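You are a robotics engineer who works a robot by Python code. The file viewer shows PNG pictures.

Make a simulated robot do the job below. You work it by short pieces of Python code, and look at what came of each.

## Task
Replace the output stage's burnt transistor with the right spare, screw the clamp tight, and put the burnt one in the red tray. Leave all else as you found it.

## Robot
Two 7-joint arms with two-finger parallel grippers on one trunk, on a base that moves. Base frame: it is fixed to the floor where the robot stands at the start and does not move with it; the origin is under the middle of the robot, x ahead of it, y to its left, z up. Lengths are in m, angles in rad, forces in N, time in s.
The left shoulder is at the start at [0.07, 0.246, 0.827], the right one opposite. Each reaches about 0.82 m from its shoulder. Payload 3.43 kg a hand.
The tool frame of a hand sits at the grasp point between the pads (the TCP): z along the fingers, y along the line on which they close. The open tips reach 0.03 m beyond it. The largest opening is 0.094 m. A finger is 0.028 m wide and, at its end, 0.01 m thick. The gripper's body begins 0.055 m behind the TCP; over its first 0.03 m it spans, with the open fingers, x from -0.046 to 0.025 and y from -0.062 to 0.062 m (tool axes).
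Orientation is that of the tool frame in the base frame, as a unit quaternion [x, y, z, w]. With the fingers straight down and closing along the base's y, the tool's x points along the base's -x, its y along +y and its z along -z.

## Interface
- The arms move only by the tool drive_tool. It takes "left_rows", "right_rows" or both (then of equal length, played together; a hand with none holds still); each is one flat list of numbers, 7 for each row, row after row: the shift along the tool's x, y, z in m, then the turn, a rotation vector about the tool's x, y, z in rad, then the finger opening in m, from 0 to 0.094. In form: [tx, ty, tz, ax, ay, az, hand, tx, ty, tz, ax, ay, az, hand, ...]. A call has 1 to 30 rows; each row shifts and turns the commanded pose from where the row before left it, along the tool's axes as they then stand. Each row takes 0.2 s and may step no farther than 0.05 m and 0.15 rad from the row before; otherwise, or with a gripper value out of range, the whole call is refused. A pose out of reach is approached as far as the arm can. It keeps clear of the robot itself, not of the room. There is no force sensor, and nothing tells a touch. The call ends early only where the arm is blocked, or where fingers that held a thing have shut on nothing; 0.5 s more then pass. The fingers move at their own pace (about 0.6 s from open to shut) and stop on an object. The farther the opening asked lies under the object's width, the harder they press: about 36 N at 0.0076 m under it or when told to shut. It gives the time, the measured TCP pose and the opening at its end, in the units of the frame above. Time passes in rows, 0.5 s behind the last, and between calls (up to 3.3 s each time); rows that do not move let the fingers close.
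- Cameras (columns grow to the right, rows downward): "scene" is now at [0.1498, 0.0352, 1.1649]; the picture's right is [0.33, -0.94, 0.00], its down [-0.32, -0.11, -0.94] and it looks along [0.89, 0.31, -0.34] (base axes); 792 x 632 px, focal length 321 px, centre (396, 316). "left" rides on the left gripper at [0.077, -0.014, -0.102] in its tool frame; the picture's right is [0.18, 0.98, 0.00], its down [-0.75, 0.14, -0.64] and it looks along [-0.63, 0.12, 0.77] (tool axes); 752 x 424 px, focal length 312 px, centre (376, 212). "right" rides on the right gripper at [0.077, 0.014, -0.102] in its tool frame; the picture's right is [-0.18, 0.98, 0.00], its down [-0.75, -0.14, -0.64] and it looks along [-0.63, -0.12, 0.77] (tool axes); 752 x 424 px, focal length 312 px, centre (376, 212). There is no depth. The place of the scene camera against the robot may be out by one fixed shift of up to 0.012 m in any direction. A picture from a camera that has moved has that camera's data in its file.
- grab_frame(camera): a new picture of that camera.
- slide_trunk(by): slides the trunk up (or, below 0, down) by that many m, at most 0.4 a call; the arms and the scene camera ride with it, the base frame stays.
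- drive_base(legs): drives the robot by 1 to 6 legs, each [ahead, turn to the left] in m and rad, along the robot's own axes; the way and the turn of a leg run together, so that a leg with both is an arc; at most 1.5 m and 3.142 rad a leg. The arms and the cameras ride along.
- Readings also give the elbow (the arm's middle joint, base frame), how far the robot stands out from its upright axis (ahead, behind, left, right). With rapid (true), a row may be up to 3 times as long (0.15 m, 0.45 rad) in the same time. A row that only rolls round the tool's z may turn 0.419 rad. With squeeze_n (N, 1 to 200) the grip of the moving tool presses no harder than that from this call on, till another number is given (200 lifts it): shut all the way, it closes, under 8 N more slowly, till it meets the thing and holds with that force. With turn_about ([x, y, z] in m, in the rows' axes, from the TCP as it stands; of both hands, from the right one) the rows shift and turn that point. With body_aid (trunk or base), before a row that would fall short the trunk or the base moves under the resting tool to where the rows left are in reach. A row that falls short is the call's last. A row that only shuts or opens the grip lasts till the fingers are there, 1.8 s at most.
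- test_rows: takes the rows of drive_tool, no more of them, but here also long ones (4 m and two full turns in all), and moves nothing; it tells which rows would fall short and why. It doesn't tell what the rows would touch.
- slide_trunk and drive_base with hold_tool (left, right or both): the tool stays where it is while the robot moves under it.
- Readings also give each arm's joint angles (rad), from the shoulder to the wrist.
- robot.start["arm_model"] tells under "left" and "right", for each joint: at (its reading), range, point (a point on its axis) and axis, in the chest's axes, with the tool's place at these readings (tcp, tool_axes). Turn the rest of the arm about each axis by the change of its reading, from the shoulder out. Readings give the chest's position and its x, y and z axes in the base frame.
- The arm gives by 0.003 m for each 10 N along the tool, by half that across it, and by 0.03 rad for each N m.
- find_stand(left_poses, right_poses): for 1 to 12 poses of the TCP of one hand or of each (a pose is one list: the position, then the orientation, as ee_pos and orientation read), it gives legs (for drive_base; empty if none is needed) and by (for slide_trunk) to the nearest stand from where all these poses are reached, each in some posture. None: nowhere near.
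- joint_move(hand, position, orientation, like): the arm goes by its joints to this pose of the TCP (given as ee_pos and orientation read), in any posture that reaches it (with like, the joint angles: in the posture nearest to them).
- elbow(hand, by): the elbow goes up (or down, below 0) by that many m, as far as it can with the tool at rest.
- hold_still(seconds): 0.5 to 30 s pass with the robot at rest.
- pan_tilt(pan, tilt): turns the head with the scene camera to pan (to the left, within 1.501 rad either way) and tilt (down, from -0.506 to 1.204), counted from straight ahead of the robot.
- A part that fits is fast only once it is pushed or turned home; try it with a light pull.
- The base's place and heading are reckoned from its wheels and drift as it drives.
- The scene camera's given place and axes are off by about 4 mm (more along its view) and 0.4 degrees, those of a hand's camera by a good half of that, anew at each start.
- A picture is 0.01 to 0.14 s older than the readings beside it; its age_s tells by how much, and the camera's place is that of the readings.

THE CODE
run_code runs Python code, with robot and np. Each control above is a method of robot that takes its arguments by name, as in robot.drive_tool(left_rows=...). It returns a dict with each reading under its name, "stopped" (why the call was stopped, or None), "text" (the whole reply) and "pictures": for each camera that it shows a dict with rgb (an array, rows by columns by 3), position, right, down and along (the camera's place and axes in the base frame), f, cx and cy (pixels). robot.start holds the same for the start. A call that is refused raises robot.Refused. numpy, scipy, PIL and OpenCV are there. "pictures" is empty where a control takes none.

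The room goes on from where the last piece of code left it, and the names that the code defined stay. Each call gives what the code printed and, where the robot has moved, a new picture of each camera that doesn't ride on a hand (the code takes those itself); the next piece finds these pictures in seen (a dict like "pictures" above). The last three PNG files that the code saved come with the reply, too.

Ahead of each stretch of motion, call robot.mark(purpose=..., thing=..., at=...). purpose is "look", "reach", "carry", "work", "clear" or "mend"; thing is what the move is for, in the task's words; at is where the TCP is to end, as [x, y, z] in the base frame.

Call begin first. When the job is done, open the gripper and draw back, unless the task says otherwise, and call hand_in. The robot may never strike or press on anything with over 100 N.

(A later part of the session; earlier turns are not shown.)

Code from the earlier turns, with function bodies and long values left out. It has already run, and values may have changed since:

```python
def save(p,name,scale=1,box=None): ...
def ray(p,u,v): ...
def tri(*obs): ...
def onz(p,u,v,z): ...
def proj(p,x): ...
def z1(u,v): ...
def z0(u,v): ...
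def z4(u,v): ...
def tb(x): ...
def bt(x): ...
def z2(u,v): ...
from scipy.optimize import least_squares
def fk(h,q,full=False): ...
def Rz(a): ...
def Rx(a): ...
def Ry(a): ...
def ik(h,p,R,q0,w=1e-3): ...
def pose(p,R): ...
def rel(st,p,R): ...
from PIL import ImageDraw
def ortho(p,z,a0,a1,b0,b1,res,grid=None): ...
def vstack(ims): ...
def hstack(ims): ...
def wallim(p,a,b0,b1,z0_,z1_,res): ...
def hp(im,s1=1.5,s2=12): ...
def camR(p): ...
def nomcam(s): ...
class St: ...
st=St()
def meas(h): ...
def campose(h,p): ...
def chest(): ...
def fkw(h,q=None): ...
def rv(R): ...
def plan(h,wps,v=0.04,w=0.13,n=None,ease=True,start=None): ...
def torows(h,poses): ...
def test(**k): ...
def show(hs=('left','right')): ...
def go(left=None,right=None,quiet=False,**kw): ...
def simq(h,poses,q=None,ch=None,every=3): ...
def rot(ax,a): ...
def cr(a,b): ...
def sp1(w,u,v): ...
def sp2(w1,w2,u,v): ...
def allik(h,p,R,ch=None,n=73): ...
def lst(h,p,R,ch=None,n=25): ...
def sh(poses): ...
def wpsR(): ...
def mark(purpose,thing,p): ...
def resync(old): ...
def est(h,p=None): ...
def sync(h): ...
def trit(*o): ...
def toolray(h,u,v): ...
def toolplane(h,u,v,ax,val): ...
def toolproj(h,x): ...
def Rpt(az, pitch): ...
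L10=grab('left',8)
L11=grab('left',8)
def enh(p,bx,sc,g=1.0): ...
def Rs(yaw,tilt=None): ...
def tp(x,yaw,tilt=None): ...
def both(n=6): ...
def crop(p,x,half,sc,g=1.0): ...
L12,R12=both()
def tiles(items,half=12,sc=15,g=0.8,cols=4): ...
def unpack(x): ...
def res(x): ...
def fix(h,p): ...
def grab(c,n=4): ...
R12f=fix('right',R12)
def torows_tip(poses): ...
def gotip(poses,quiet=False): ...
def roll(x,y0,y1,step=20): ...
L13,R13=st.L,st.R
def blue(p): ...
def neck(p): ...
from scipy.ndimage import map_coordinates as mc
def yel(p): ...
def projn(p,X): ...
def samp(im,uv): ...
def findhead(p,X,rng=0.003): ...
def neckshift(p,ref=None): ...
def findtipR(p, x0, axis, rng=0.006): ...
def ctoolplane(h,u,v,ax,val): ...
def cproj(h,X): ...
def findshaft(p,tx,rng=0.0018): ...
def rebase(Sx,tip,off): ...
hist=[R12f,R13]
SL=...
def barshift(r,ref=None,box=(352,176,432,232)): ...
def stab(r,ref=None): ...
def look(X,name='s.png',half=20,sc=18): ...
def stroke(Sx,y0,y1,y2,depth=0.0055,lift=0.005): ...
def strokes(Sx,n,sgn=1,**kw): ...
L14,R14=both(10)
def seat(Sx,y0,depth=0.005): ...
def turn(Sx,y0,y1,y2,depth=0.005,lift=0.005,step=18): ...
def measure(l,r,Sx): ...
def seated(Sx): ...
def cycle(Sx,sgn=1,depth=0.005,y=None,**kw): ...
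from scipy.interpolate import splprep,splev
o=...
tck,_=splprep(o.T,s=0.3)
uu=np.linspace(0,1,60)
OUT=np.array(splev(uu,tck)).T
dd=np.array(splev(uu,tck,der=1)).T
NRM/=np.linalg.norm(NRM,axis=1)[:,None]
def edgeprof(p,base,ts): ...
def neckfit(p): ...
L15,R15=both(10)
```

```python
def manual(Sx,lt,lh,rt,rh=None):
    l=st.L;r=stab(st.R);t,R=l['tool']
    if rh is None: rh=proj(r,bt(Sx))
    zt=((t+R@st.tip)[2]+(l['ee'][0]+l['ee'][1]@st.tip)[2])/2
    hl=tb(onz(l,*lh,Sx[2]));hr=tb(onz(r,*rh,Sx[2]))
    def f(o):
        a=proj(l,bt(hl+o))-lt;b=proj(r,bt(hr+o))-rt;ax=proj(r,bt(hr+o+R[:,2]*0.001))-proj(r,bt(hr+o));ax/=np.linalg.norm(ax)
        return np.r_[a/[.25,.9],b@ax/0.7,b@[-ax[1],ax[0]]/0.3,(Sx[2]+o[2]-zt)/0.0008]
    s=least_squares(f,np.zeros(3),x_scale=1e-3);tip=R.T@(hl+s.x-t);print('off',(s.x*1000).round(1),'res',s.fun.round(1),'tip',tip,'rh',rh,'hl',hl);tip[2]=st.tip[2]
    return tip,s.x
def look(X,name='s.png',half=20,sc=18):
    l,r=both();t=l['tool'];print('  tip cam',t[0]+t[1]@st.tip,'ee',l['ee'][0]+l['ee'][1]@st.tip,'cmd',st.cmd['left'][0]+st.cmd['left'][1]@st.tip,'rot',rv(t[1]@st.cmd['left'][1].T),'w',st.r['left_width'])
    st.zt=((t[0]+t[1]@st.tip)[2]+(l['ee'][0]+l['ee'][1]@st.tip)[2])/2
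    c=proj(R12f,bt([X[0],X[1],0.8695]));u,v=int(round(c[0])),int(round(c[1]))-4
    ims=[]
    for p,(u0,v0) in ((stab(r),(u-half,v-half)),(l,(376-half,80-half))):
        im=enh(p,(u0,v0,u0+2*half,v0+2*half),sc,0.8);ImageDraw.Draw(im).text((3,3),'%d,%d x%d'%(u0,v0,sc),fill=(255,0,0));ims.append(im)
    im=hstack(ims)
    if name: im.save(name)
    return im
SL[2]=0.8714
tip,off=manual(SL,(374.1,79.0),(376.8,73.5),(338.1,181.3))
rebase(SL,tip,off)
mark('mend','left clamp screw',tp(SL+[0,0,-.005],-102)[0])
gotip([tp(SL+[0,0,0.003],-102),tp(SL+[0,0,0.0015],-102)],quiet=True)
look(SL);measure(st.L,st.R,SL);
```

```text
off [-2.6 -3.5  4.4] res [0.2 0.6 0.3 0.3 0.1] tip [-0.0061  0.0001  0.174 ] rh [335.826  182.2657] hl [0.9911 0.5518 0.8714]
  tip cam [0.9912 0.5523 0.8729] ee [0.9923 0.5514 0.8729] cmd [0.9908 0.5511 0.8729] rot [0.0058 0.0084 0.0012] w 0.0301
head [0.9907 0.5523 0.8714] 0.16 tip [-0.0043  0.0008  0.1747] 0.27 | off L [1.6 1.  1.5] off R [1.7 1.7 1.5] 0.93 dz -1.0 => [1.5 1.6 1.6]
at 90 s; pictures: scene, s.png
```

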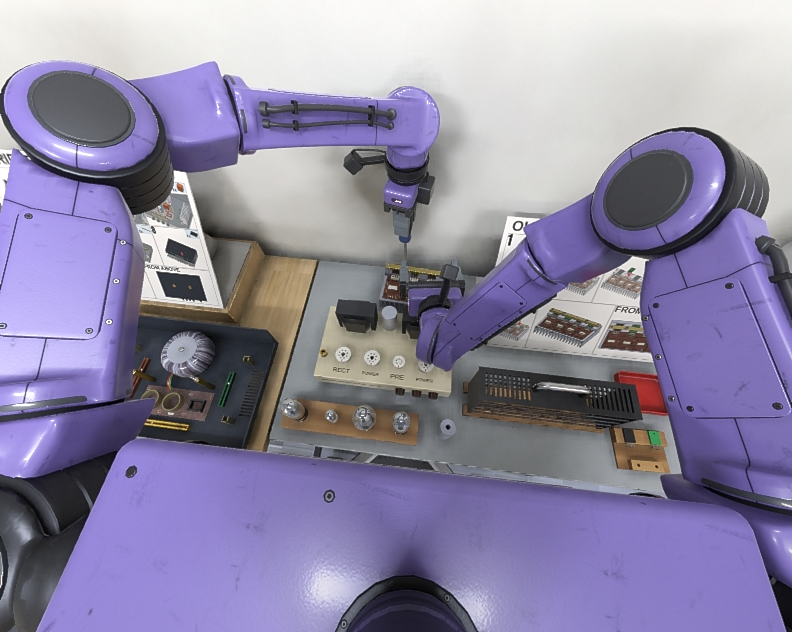

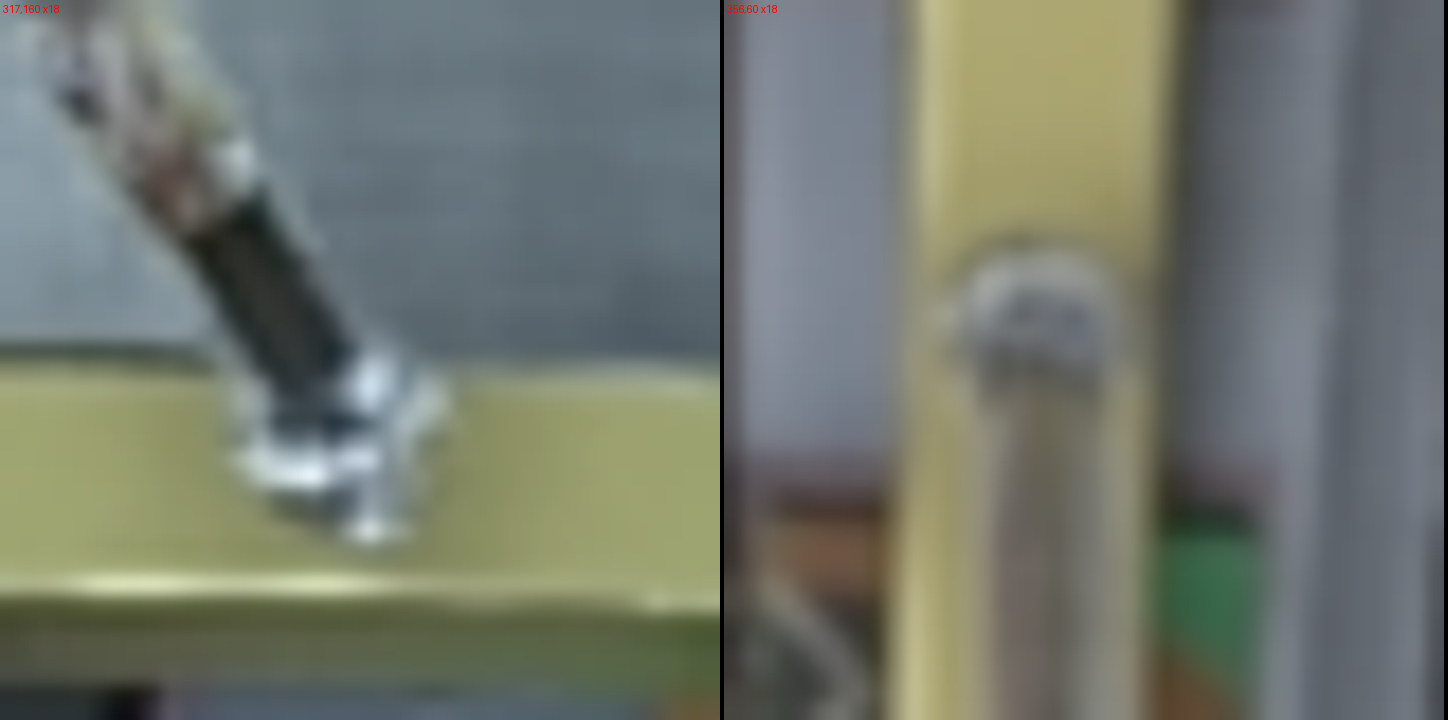

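```python
def nudge(da,db,dz=0):  # measured offset of the tip from its aim, mm
    p,R=st.cmd['left'];st.cmd['left']=(p+np.array([da,db,dz])/1000,R)
def press_turn(Sx,sgn=1,depth=0.005,y=None,y2=None,lift=0.0025,thr=0.0014):
    y0,y1=y or ((-102,78) if sgn>0 else (78,-102))
    gotip([tp(Sx+[0,0,0.001],y0),tp(Sx+[0,0,-0.002],y0),tp(Sx+[0,0,-depth],y0)],quiet=True)
    look(Sx,'s0.png');print('  sunk mm',round((Sx[2]-st.zt)*1000,1))
    if Sx[2]-st.zt<thr: print('NOT SEATED');return False
    return finish(Sx,sgn,depth,(y0,y1),y2,lift)
def finish(Sx,sgn=1,depth=0.005,y=None,y2=None,lift=0.0025):
    y0,y1=y or ((-102,78) if sgn>0 else (78,-102));y2=y0 if y2 is None else y2
    X=Sx+[0,0,-depth]
    gotip(roll(X,y0,y1,18),quiet=True);Sx[2]+=0.00035*sgn
    i1=look(Sx,None,sc=9);st.Lend,st.Rend=st.L,st.R;print('  end sunk mm',round((Sx[2]-st.zt)*1000,1))
    U=Sx+[0,0,0.004]
    a=[tp(Sx+[0,0,0.0],y1),tp(U,y1)]+(roll(U,y1,y2,23) if y2!=y1 else [])
    if y2!=y1: a.append(tp(Sx+[0,0,lift],y2))
    gotip(a,quiet=True)
    look(Sx,'s.png');hist.append(st.R)
    c=proj(R12f,bt([Sx[0],Sx[1],0.8695]));u,v=int(round(c[0])),int(round(c[1]))
    vstack([i1,hstack([enh(stab(p),(u-11,v-18,u+11,v+18),10,1.0) for p in hist[:1]+hist[1:][-6:]])]).save('s2.png');print(Sx)
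    return True
nudge(0.2,0.4)
mark('work','left clamp screw',tp(SL+[0,0,-.005],78)[0])
press_turn(SL)
```

```text
tip cam [0.9911 0.551  0.8687] ee [0.9932 0.5508 0.8691] cmd [0.9908 0.5511 0.8664] rot [ 0.0046  0.007  -0.003 ] w 0.0301
  sunk mm 2.5
  tip cam [0.9901 0.5501 0.8678] ee [0.9918 0.5507 0.8691] cmd [0.9908 0.5511 0.8664] rot [-0.0025  0.0063  0.0033] w 0.0301
  end sunk mm 3.3
Traceback (most recent call last):
  File "code56", line 25, in <module>
    press_turn(SL)
    ~~~~~~~~~~^^^^
  File "code56", line 9, in press_turn
    return finish(Sx,sgn,depth,(y0,y1),y2,lift)
  File "code56", line 18, in finish
    gotip(a,quiet=True)
    ~~~~~^^^^^^^^^^^^^^
  File "code40", line 10, in gotip
    r=robot.drive_tool(left_rows=torows_tip(v),turn_about=[float(x) for x in st.tip]);st.r=r;st.cmd['left']=v[-1][:2]
Refused: row 3 steps farther than a row can; nothing moved
at 94 s; pictures: scene, s0.png
```

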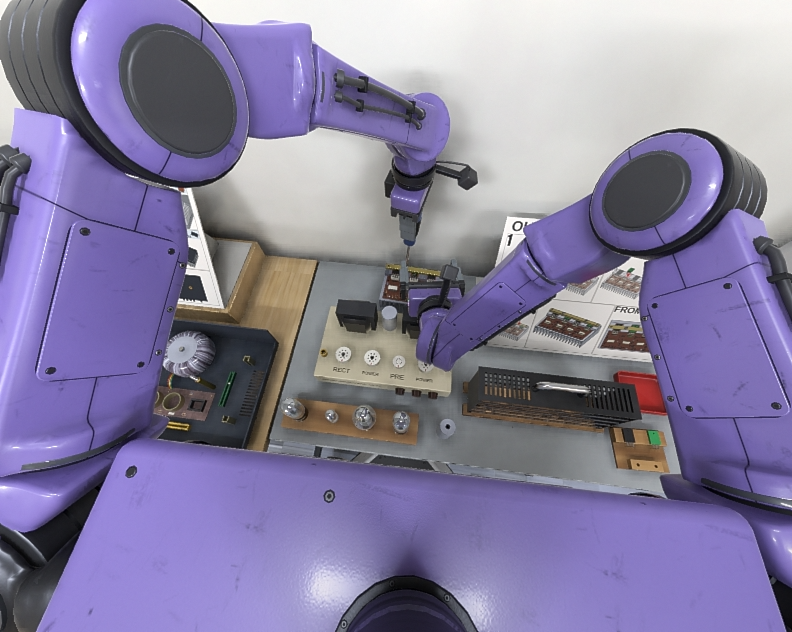

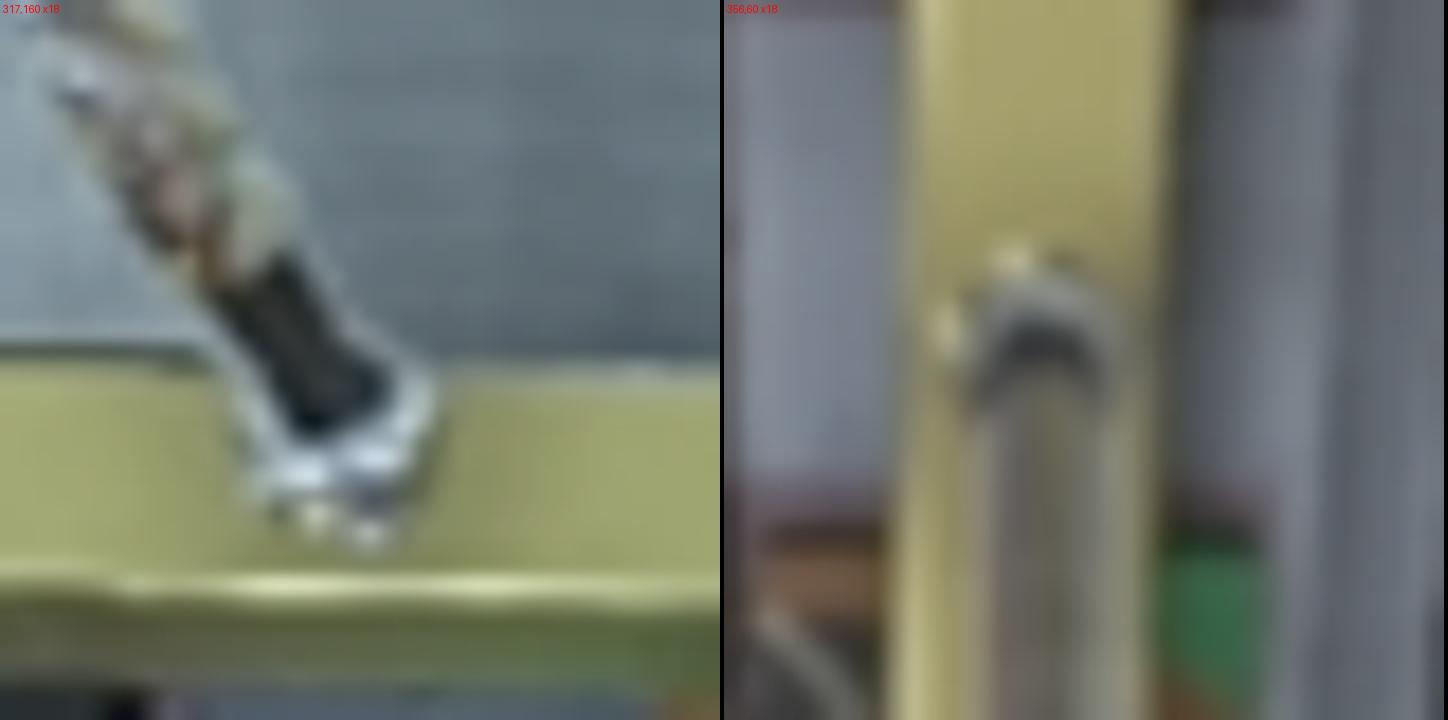

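```python
def roll(x,y0,y1,step=20):
    step=max(8.5,min(step,np.degrees(0.00192/max(np.hypot(*st.tip[:2]),1e-4))))
    n=int(np.ceil(abs(y1-y0)/step));return [tp(x,y) for y in np.linspace(y0,y1,n+1)[1:]]
def back(Sx,y1,y2,lift=0.0025):
    i1=look(Sx,None,sc=9)
    U=Sx+[0,0,0.004]
    a=[tp(Sx+[0,0,0.0],y1),tp(U,y1)]+(roll(U,y1,y2,23) if y2!=y1 else [])
    if y2!=y1: a.append(tp(Sx+[0,0,lift],y2))
    gotip(a,quiet=True)
    look(Sx,'s.png');hist.append(st.R)
    c=proj(R12f,bt([Sx[0],Sx[1],0.8695]));u,v=int(round(c[0])),int(round(c[1]))
    vstack([i1,hstack([enh(stab(p),(u-11,v-18,u+11,v+18),10,1.0) for p in hist[:1]+hist[1:][-6:]])]).save('s2.png');print(Sx)
back(SL,78,-102);measure(st.L,st.R,SL);
```

```text
tip cam [0.9901 0.5501 0.8678] ee [0.9918 0.5507 0.8691] cmd [0.9908 0.5511 0.8664] rot [-0.0025  0.0063  0.0033] w 0.0301
  tip cam [0.9905 0.5501 0.874 ] ee [0.9913 0.5499 0.874 ] cmd [0.9908 0.5511 0.8742] rot [0.0039 0.0059 0.0015] w 0.0301
[0.9908 0.5511 0.8717]
head [0.9904 0.5511 0.8717] 0.2 tip [-0.0066  0.0003  0.1747] 0.25 | off L [ 0.2 -1.6  2.3] off R [ 1.  -1.   2.3] 0.86 dz -0.1 => [ 0.2 -1.5  2.3]
at 97 s; pictures: scene, s.png, s2.png
```

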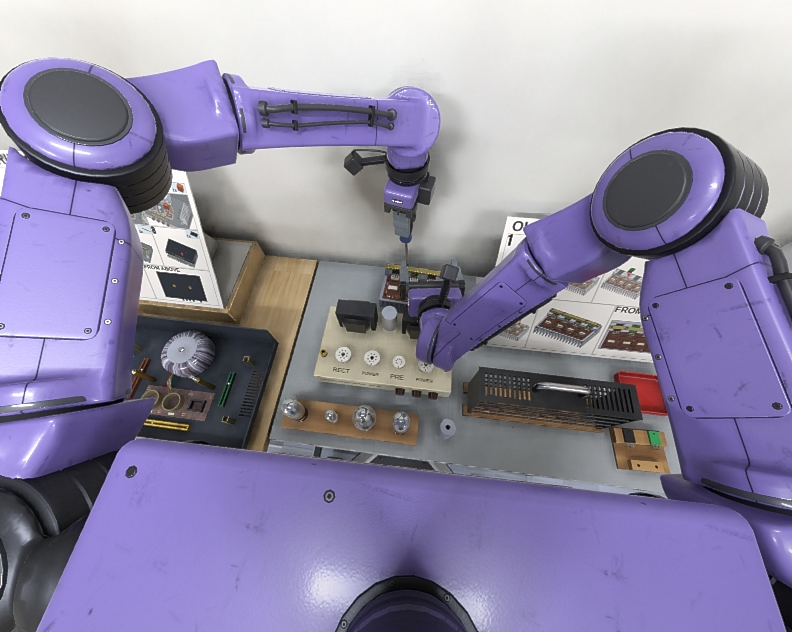

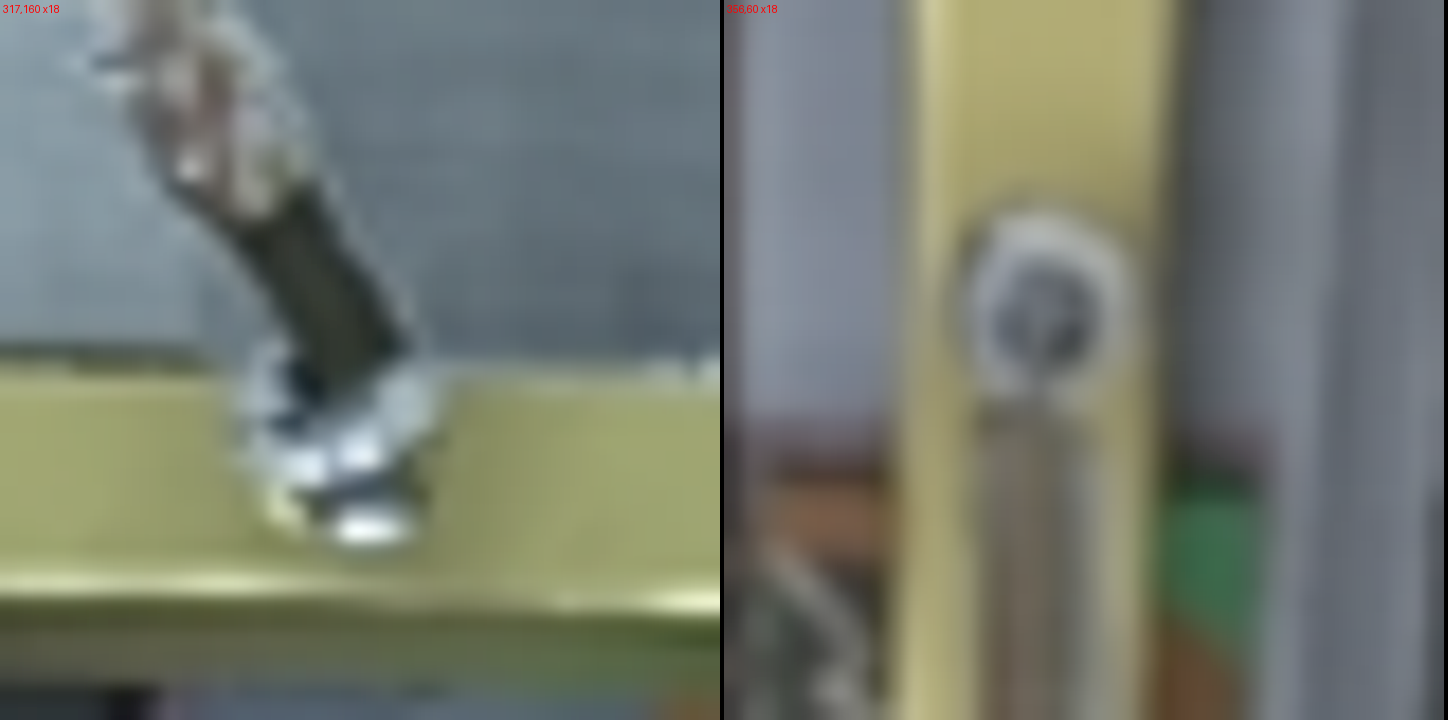

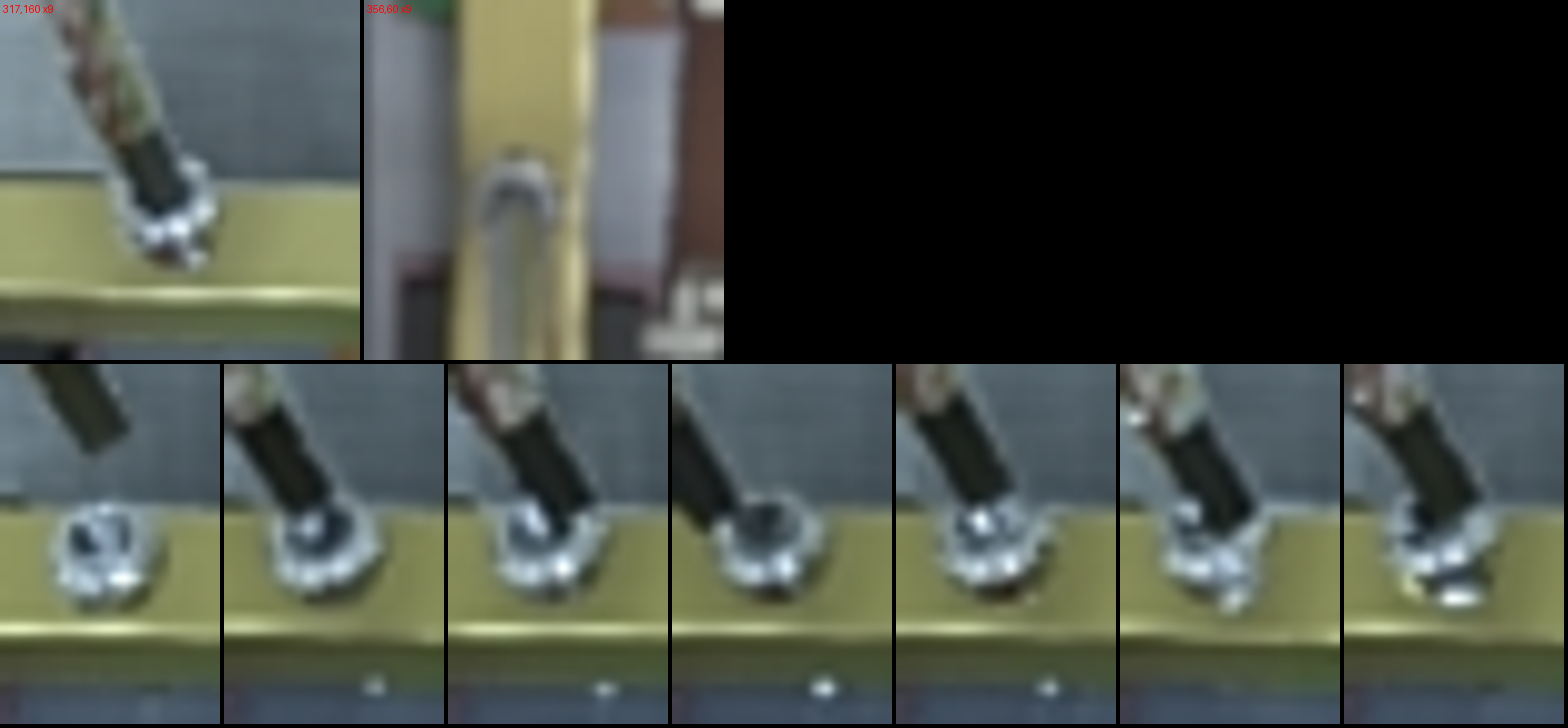

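```python
def step(Sx,lt,lh,rt,sgn=1,rh=None,**kw):
    c=proj(R12f,bt([Sx[0],Sx[1],0.8695]));u,v=int(round(c[0]))-20,int(round(c[1]))-24
    fl_=lambda q:np.array([356+(q[0]-724)/18,60+q[1]/18]);fr_=lambda q:np.array([u+q[0]/18,v+q[1]/18])
    tip,off=manual(Sx,fl_(lt),fl_(lh),fr_(rt),None if rh is None else fr_(rh));rebase(Sx,(tip+st.tip)/2,off)
    ok=press_turn(Sx,sgn,**kw)
    if ok: measure(st.L,st.R,Sx)
    return ok
step(SL,(1037,385),(1050,312),(372,378))
```

```text
off [-0.8 -2.4  2.3] res [-0.1 -0.3 -0.  -0.1  0.1] tip [-0.0077 -0.0002  0.1746] rh [335.6957 181.9979] hl [0.9907 0.551  0.8717]
  tip cam [0.9911 0.5522 0.8682] ee [0.9931 0.5524 0.87  ] cmd [0.9908 0.5511 0.8667] rot [0.0037 0.0014 0.0035] w 0.0301
  sunk mm 2.7
  tip cam [0.9907 0.5504 0.8694] ee [0.9908 0.5509 0.8696] cmd [0.9908 0.5511 0.8667] rot [-0.0014  0.0039 -0.0046] w 0.0301
  end sunk mm 2.6
  tip cam [0.9914 0.5532 0.8742] ee [0.992  0.5535 0.8745] cmd [0.9908 0.5511 0.8746] rot [0.005  0.0044 0.0034] w 0.0301
[0.9908 0.5511 0.8721]
head [0.9909 0.552  0.8721] 0.17 tip [-0.006   0.0003  0.1747] 0.27 | off L [1.  2.3 2.1] off R [2.3 2.8 2.1] 1.0 dz 0.4 => [1.  2.1 2.3]
at 104 s; pictures: scene, s0.png, s.png, s2.png
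```

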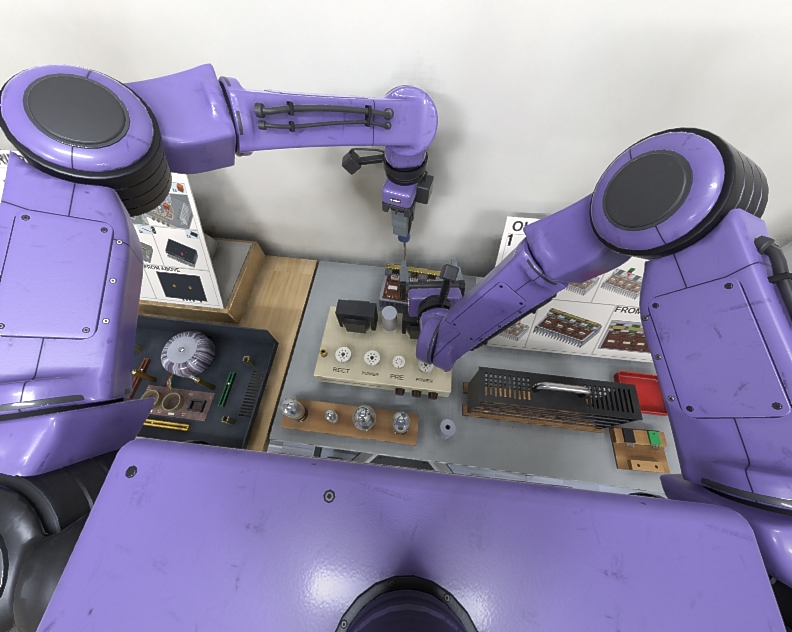

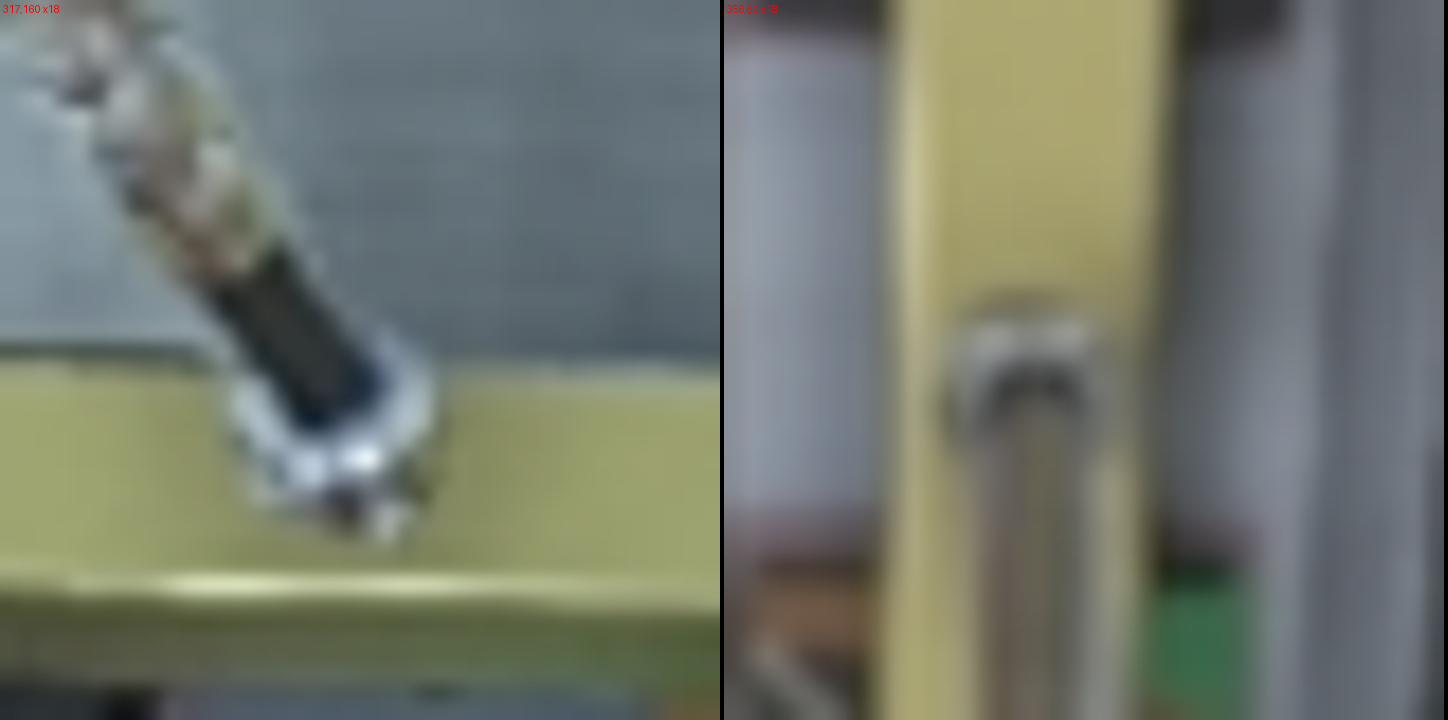

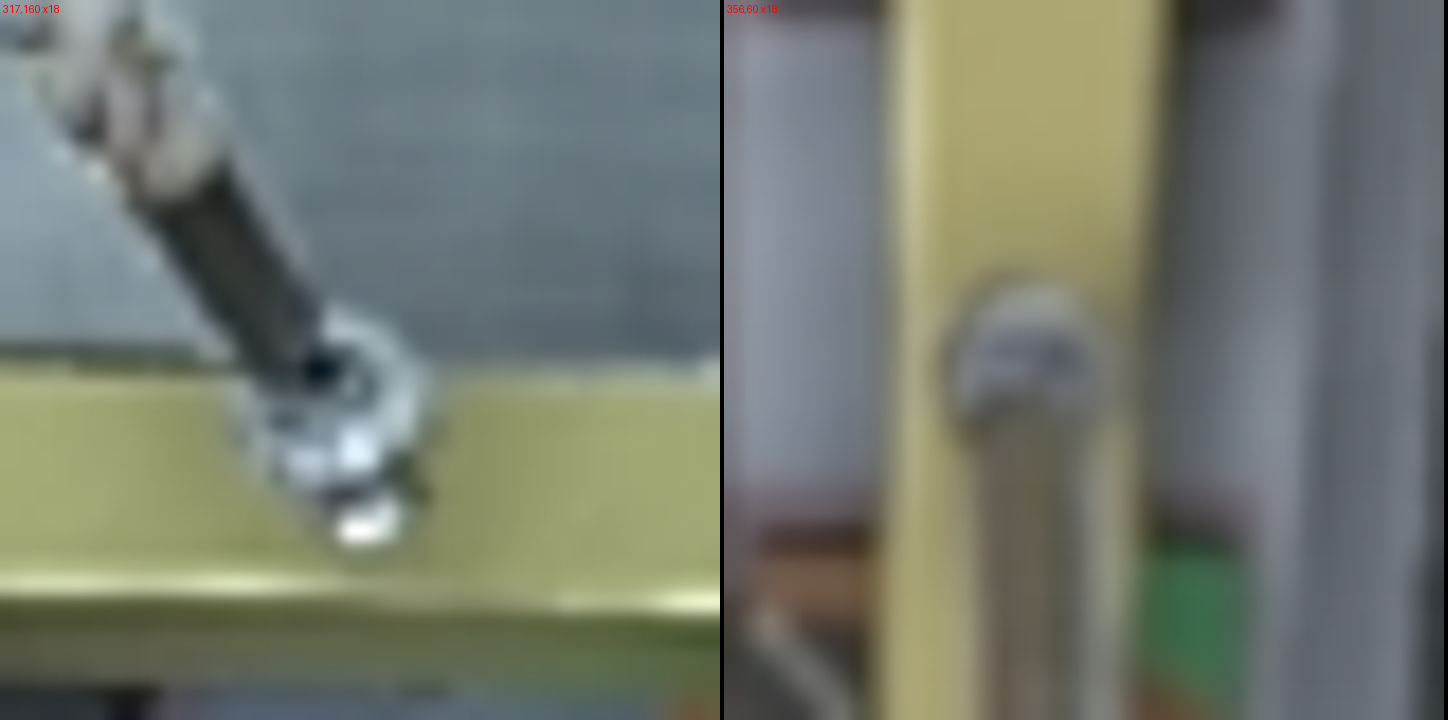

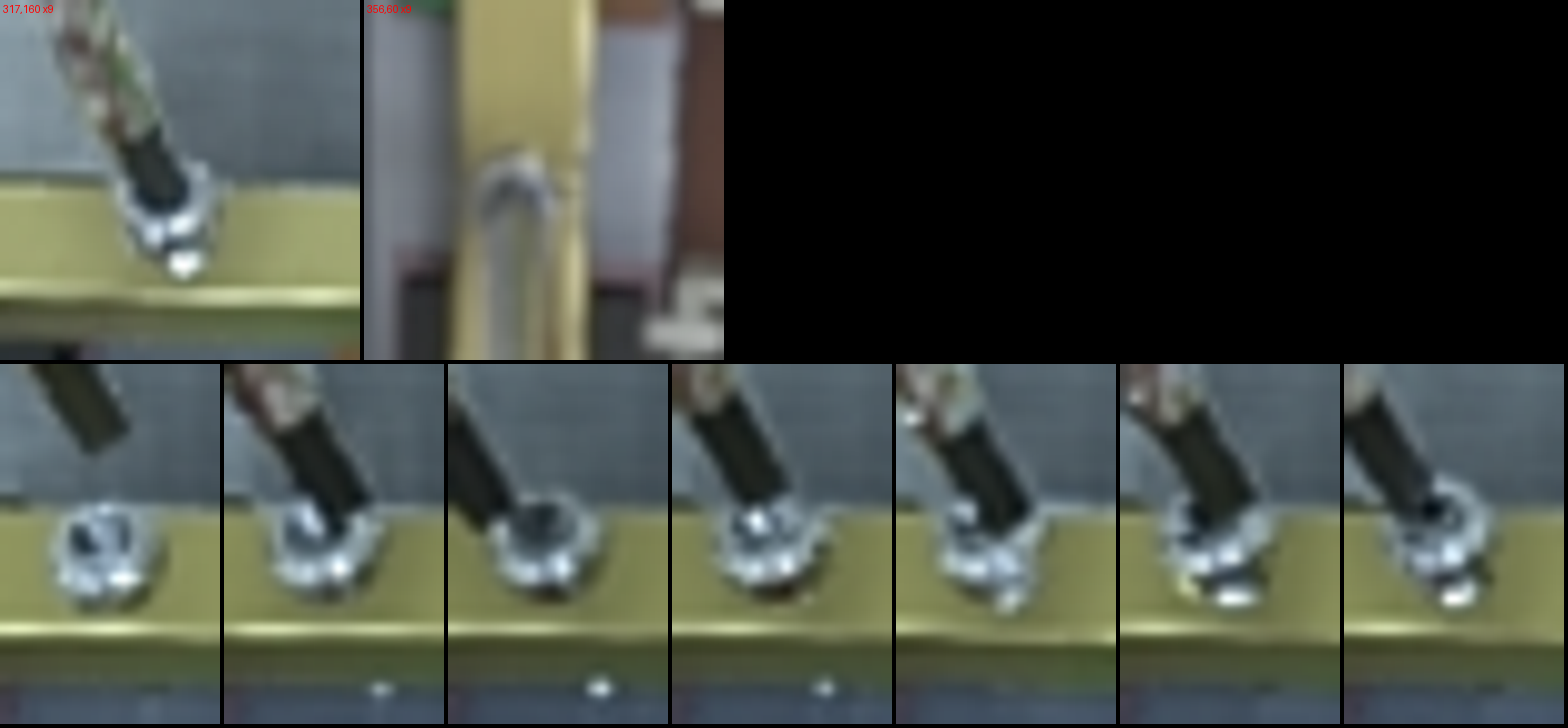

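```python
step(SL,(1034,398),(1030,367),(292,362))
```

```text
off [-0.1  1.   2.6] res [-0.5 -2.2 -0.3 -0.9  0.5] tip [-0.0068 -0.0007  0.1741] rh [335.5651 181.7295] hl [0.9908 0.5524 0.8721]
  tip cam [0.9926 0.5517 0.8704] ee [0.9929 0.5518 0.8674] cmd [0.9908 0.5511 0.8671] rot [ 0.0044 -0.0004  0.0038] w 0.0301
  sunk mm 3.2
  tip cam [0.9912 0.5506 0.869 ] ee [0.9927 0.5522 0.8691] cmd [0.9908 0.5511 0.8671] rot [-0.0013  0.0042 -0.0016] w 0.0301
  end sunk mm 3.4
  tip cam [0.9924 0.5526 0.8739] ee [0.9936 0.553  0.8751] cmd [0.9908 0.5511 0.8749] rot [0.0038 0.006  0.0022] w 0.0301
[0.9908 0.5511 0.8724]
head [0.9918 0.552  0.8724] 0.17 tip [-0.0061  0.0004  0.1747] 0.29 | off L [1.4 1.6 1.5] off R [2.9 2.  1.5] 1.02 dz 0.7 => [1.4 1.2 2.1]
at 111 s; pictures: scene, s0.png, s.png, s2.png
```

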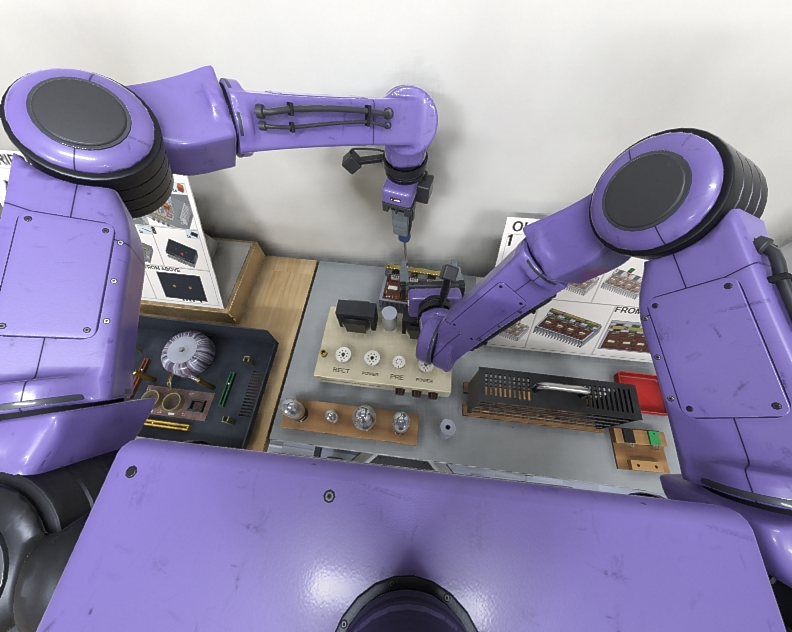

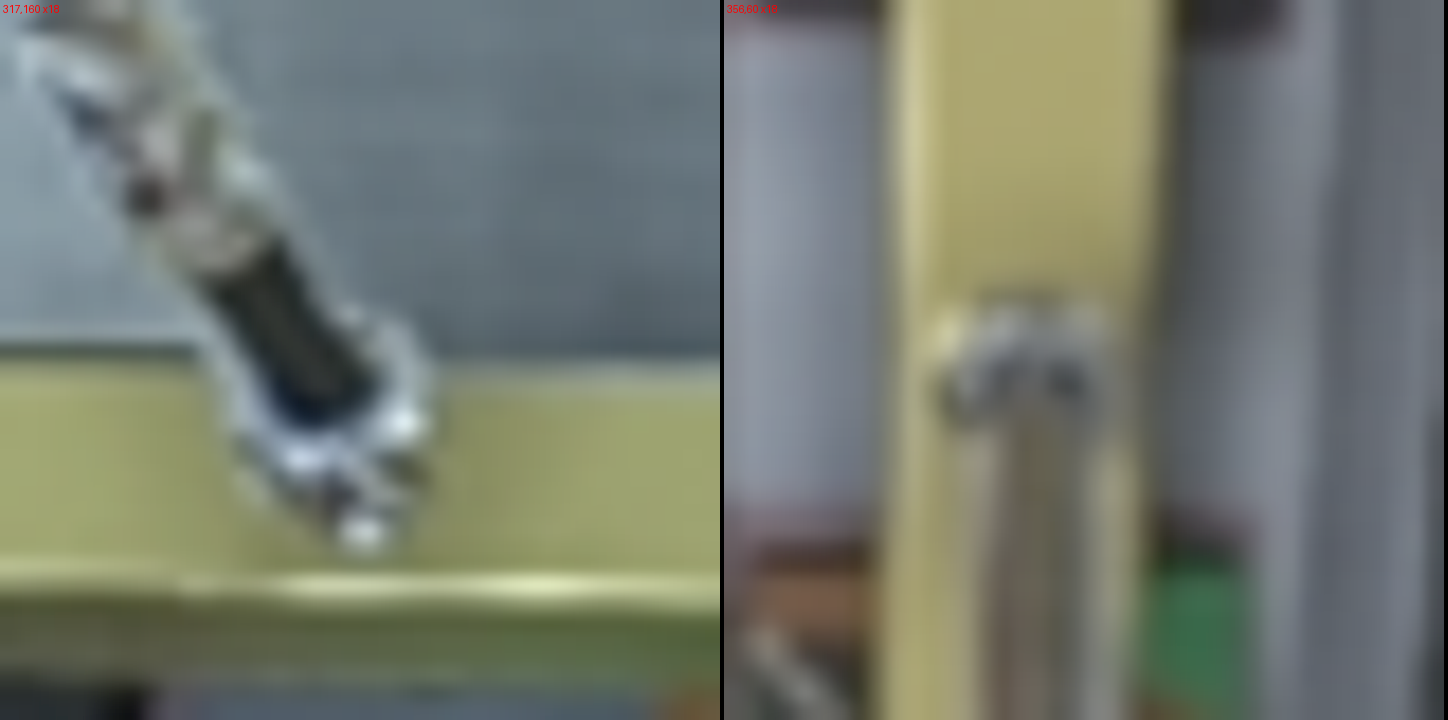

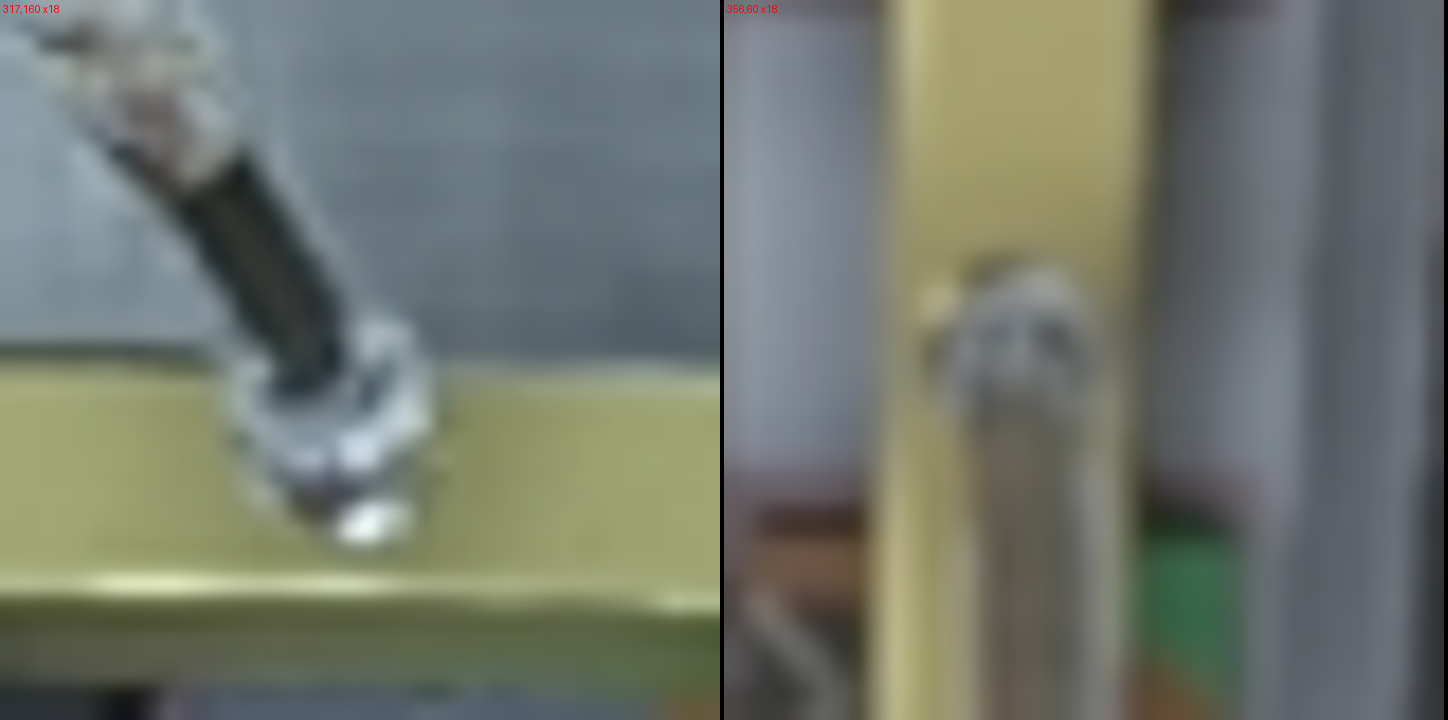

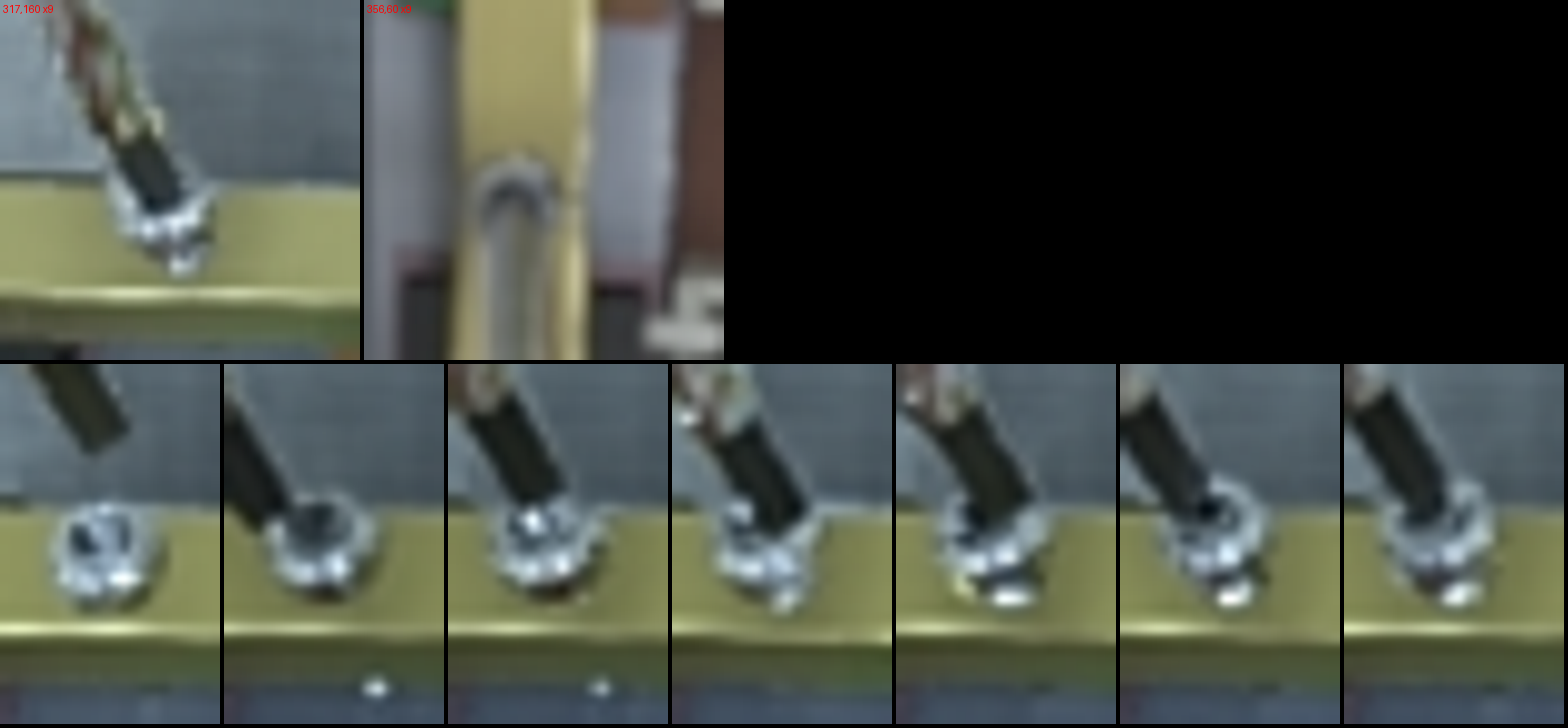

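```python
ends=[(st.Lend,st.Rend)]
step(SL,(1032,385),(1018,352),(315,355))
ends.append((st.Lend,st.Rend))
```

```text
off [0.5 0.2 2.1] res [-0.4 -1.4 -0.5 -0.6  0. ] tip [-0.0068 -0.0007  0.174 ] rh [335.4342 181.4604] hl [0.9916 0.5526 0.8724]
  tip cam [0.9911 0.5518 0.8689] ee [0.9921 0.5525 0.8695] cmd [0.9908 0.5511 0.8674] rot [0.0022 0.0015 0.0032] w 0.0301
  sunk mm 3.3
  tip cam [0.9911 0.552  0.8685] ee [0.9914 0.5513 0.8699] cmd [0.9908 0.5511 0.8674] rot [-0.0073  0.0003  0.0039] w 0.0301
  end sunk mm 3.6
  tip cam [0.9911 0.5533 0.8755] ee [0.9932 0.5533 0.8751] cmd [0.9908 0.5511 0.8753] rot [0.0056 0.0052 0.0004] w 0.0301
[0.9908 0.5511 0.8728]
head [0.9903 0.5525 0.8728] 0.17 tip [-0.0054  0.0002  0.1747] 0.29 | off L [1.9 1.6 2.7] off R [2.4 2.3 2.7] 1.01 dz -0.5 => [1.8 2.  2.6]
at 119 s; pictures: scene, s0.png, s.png, s2.png
```

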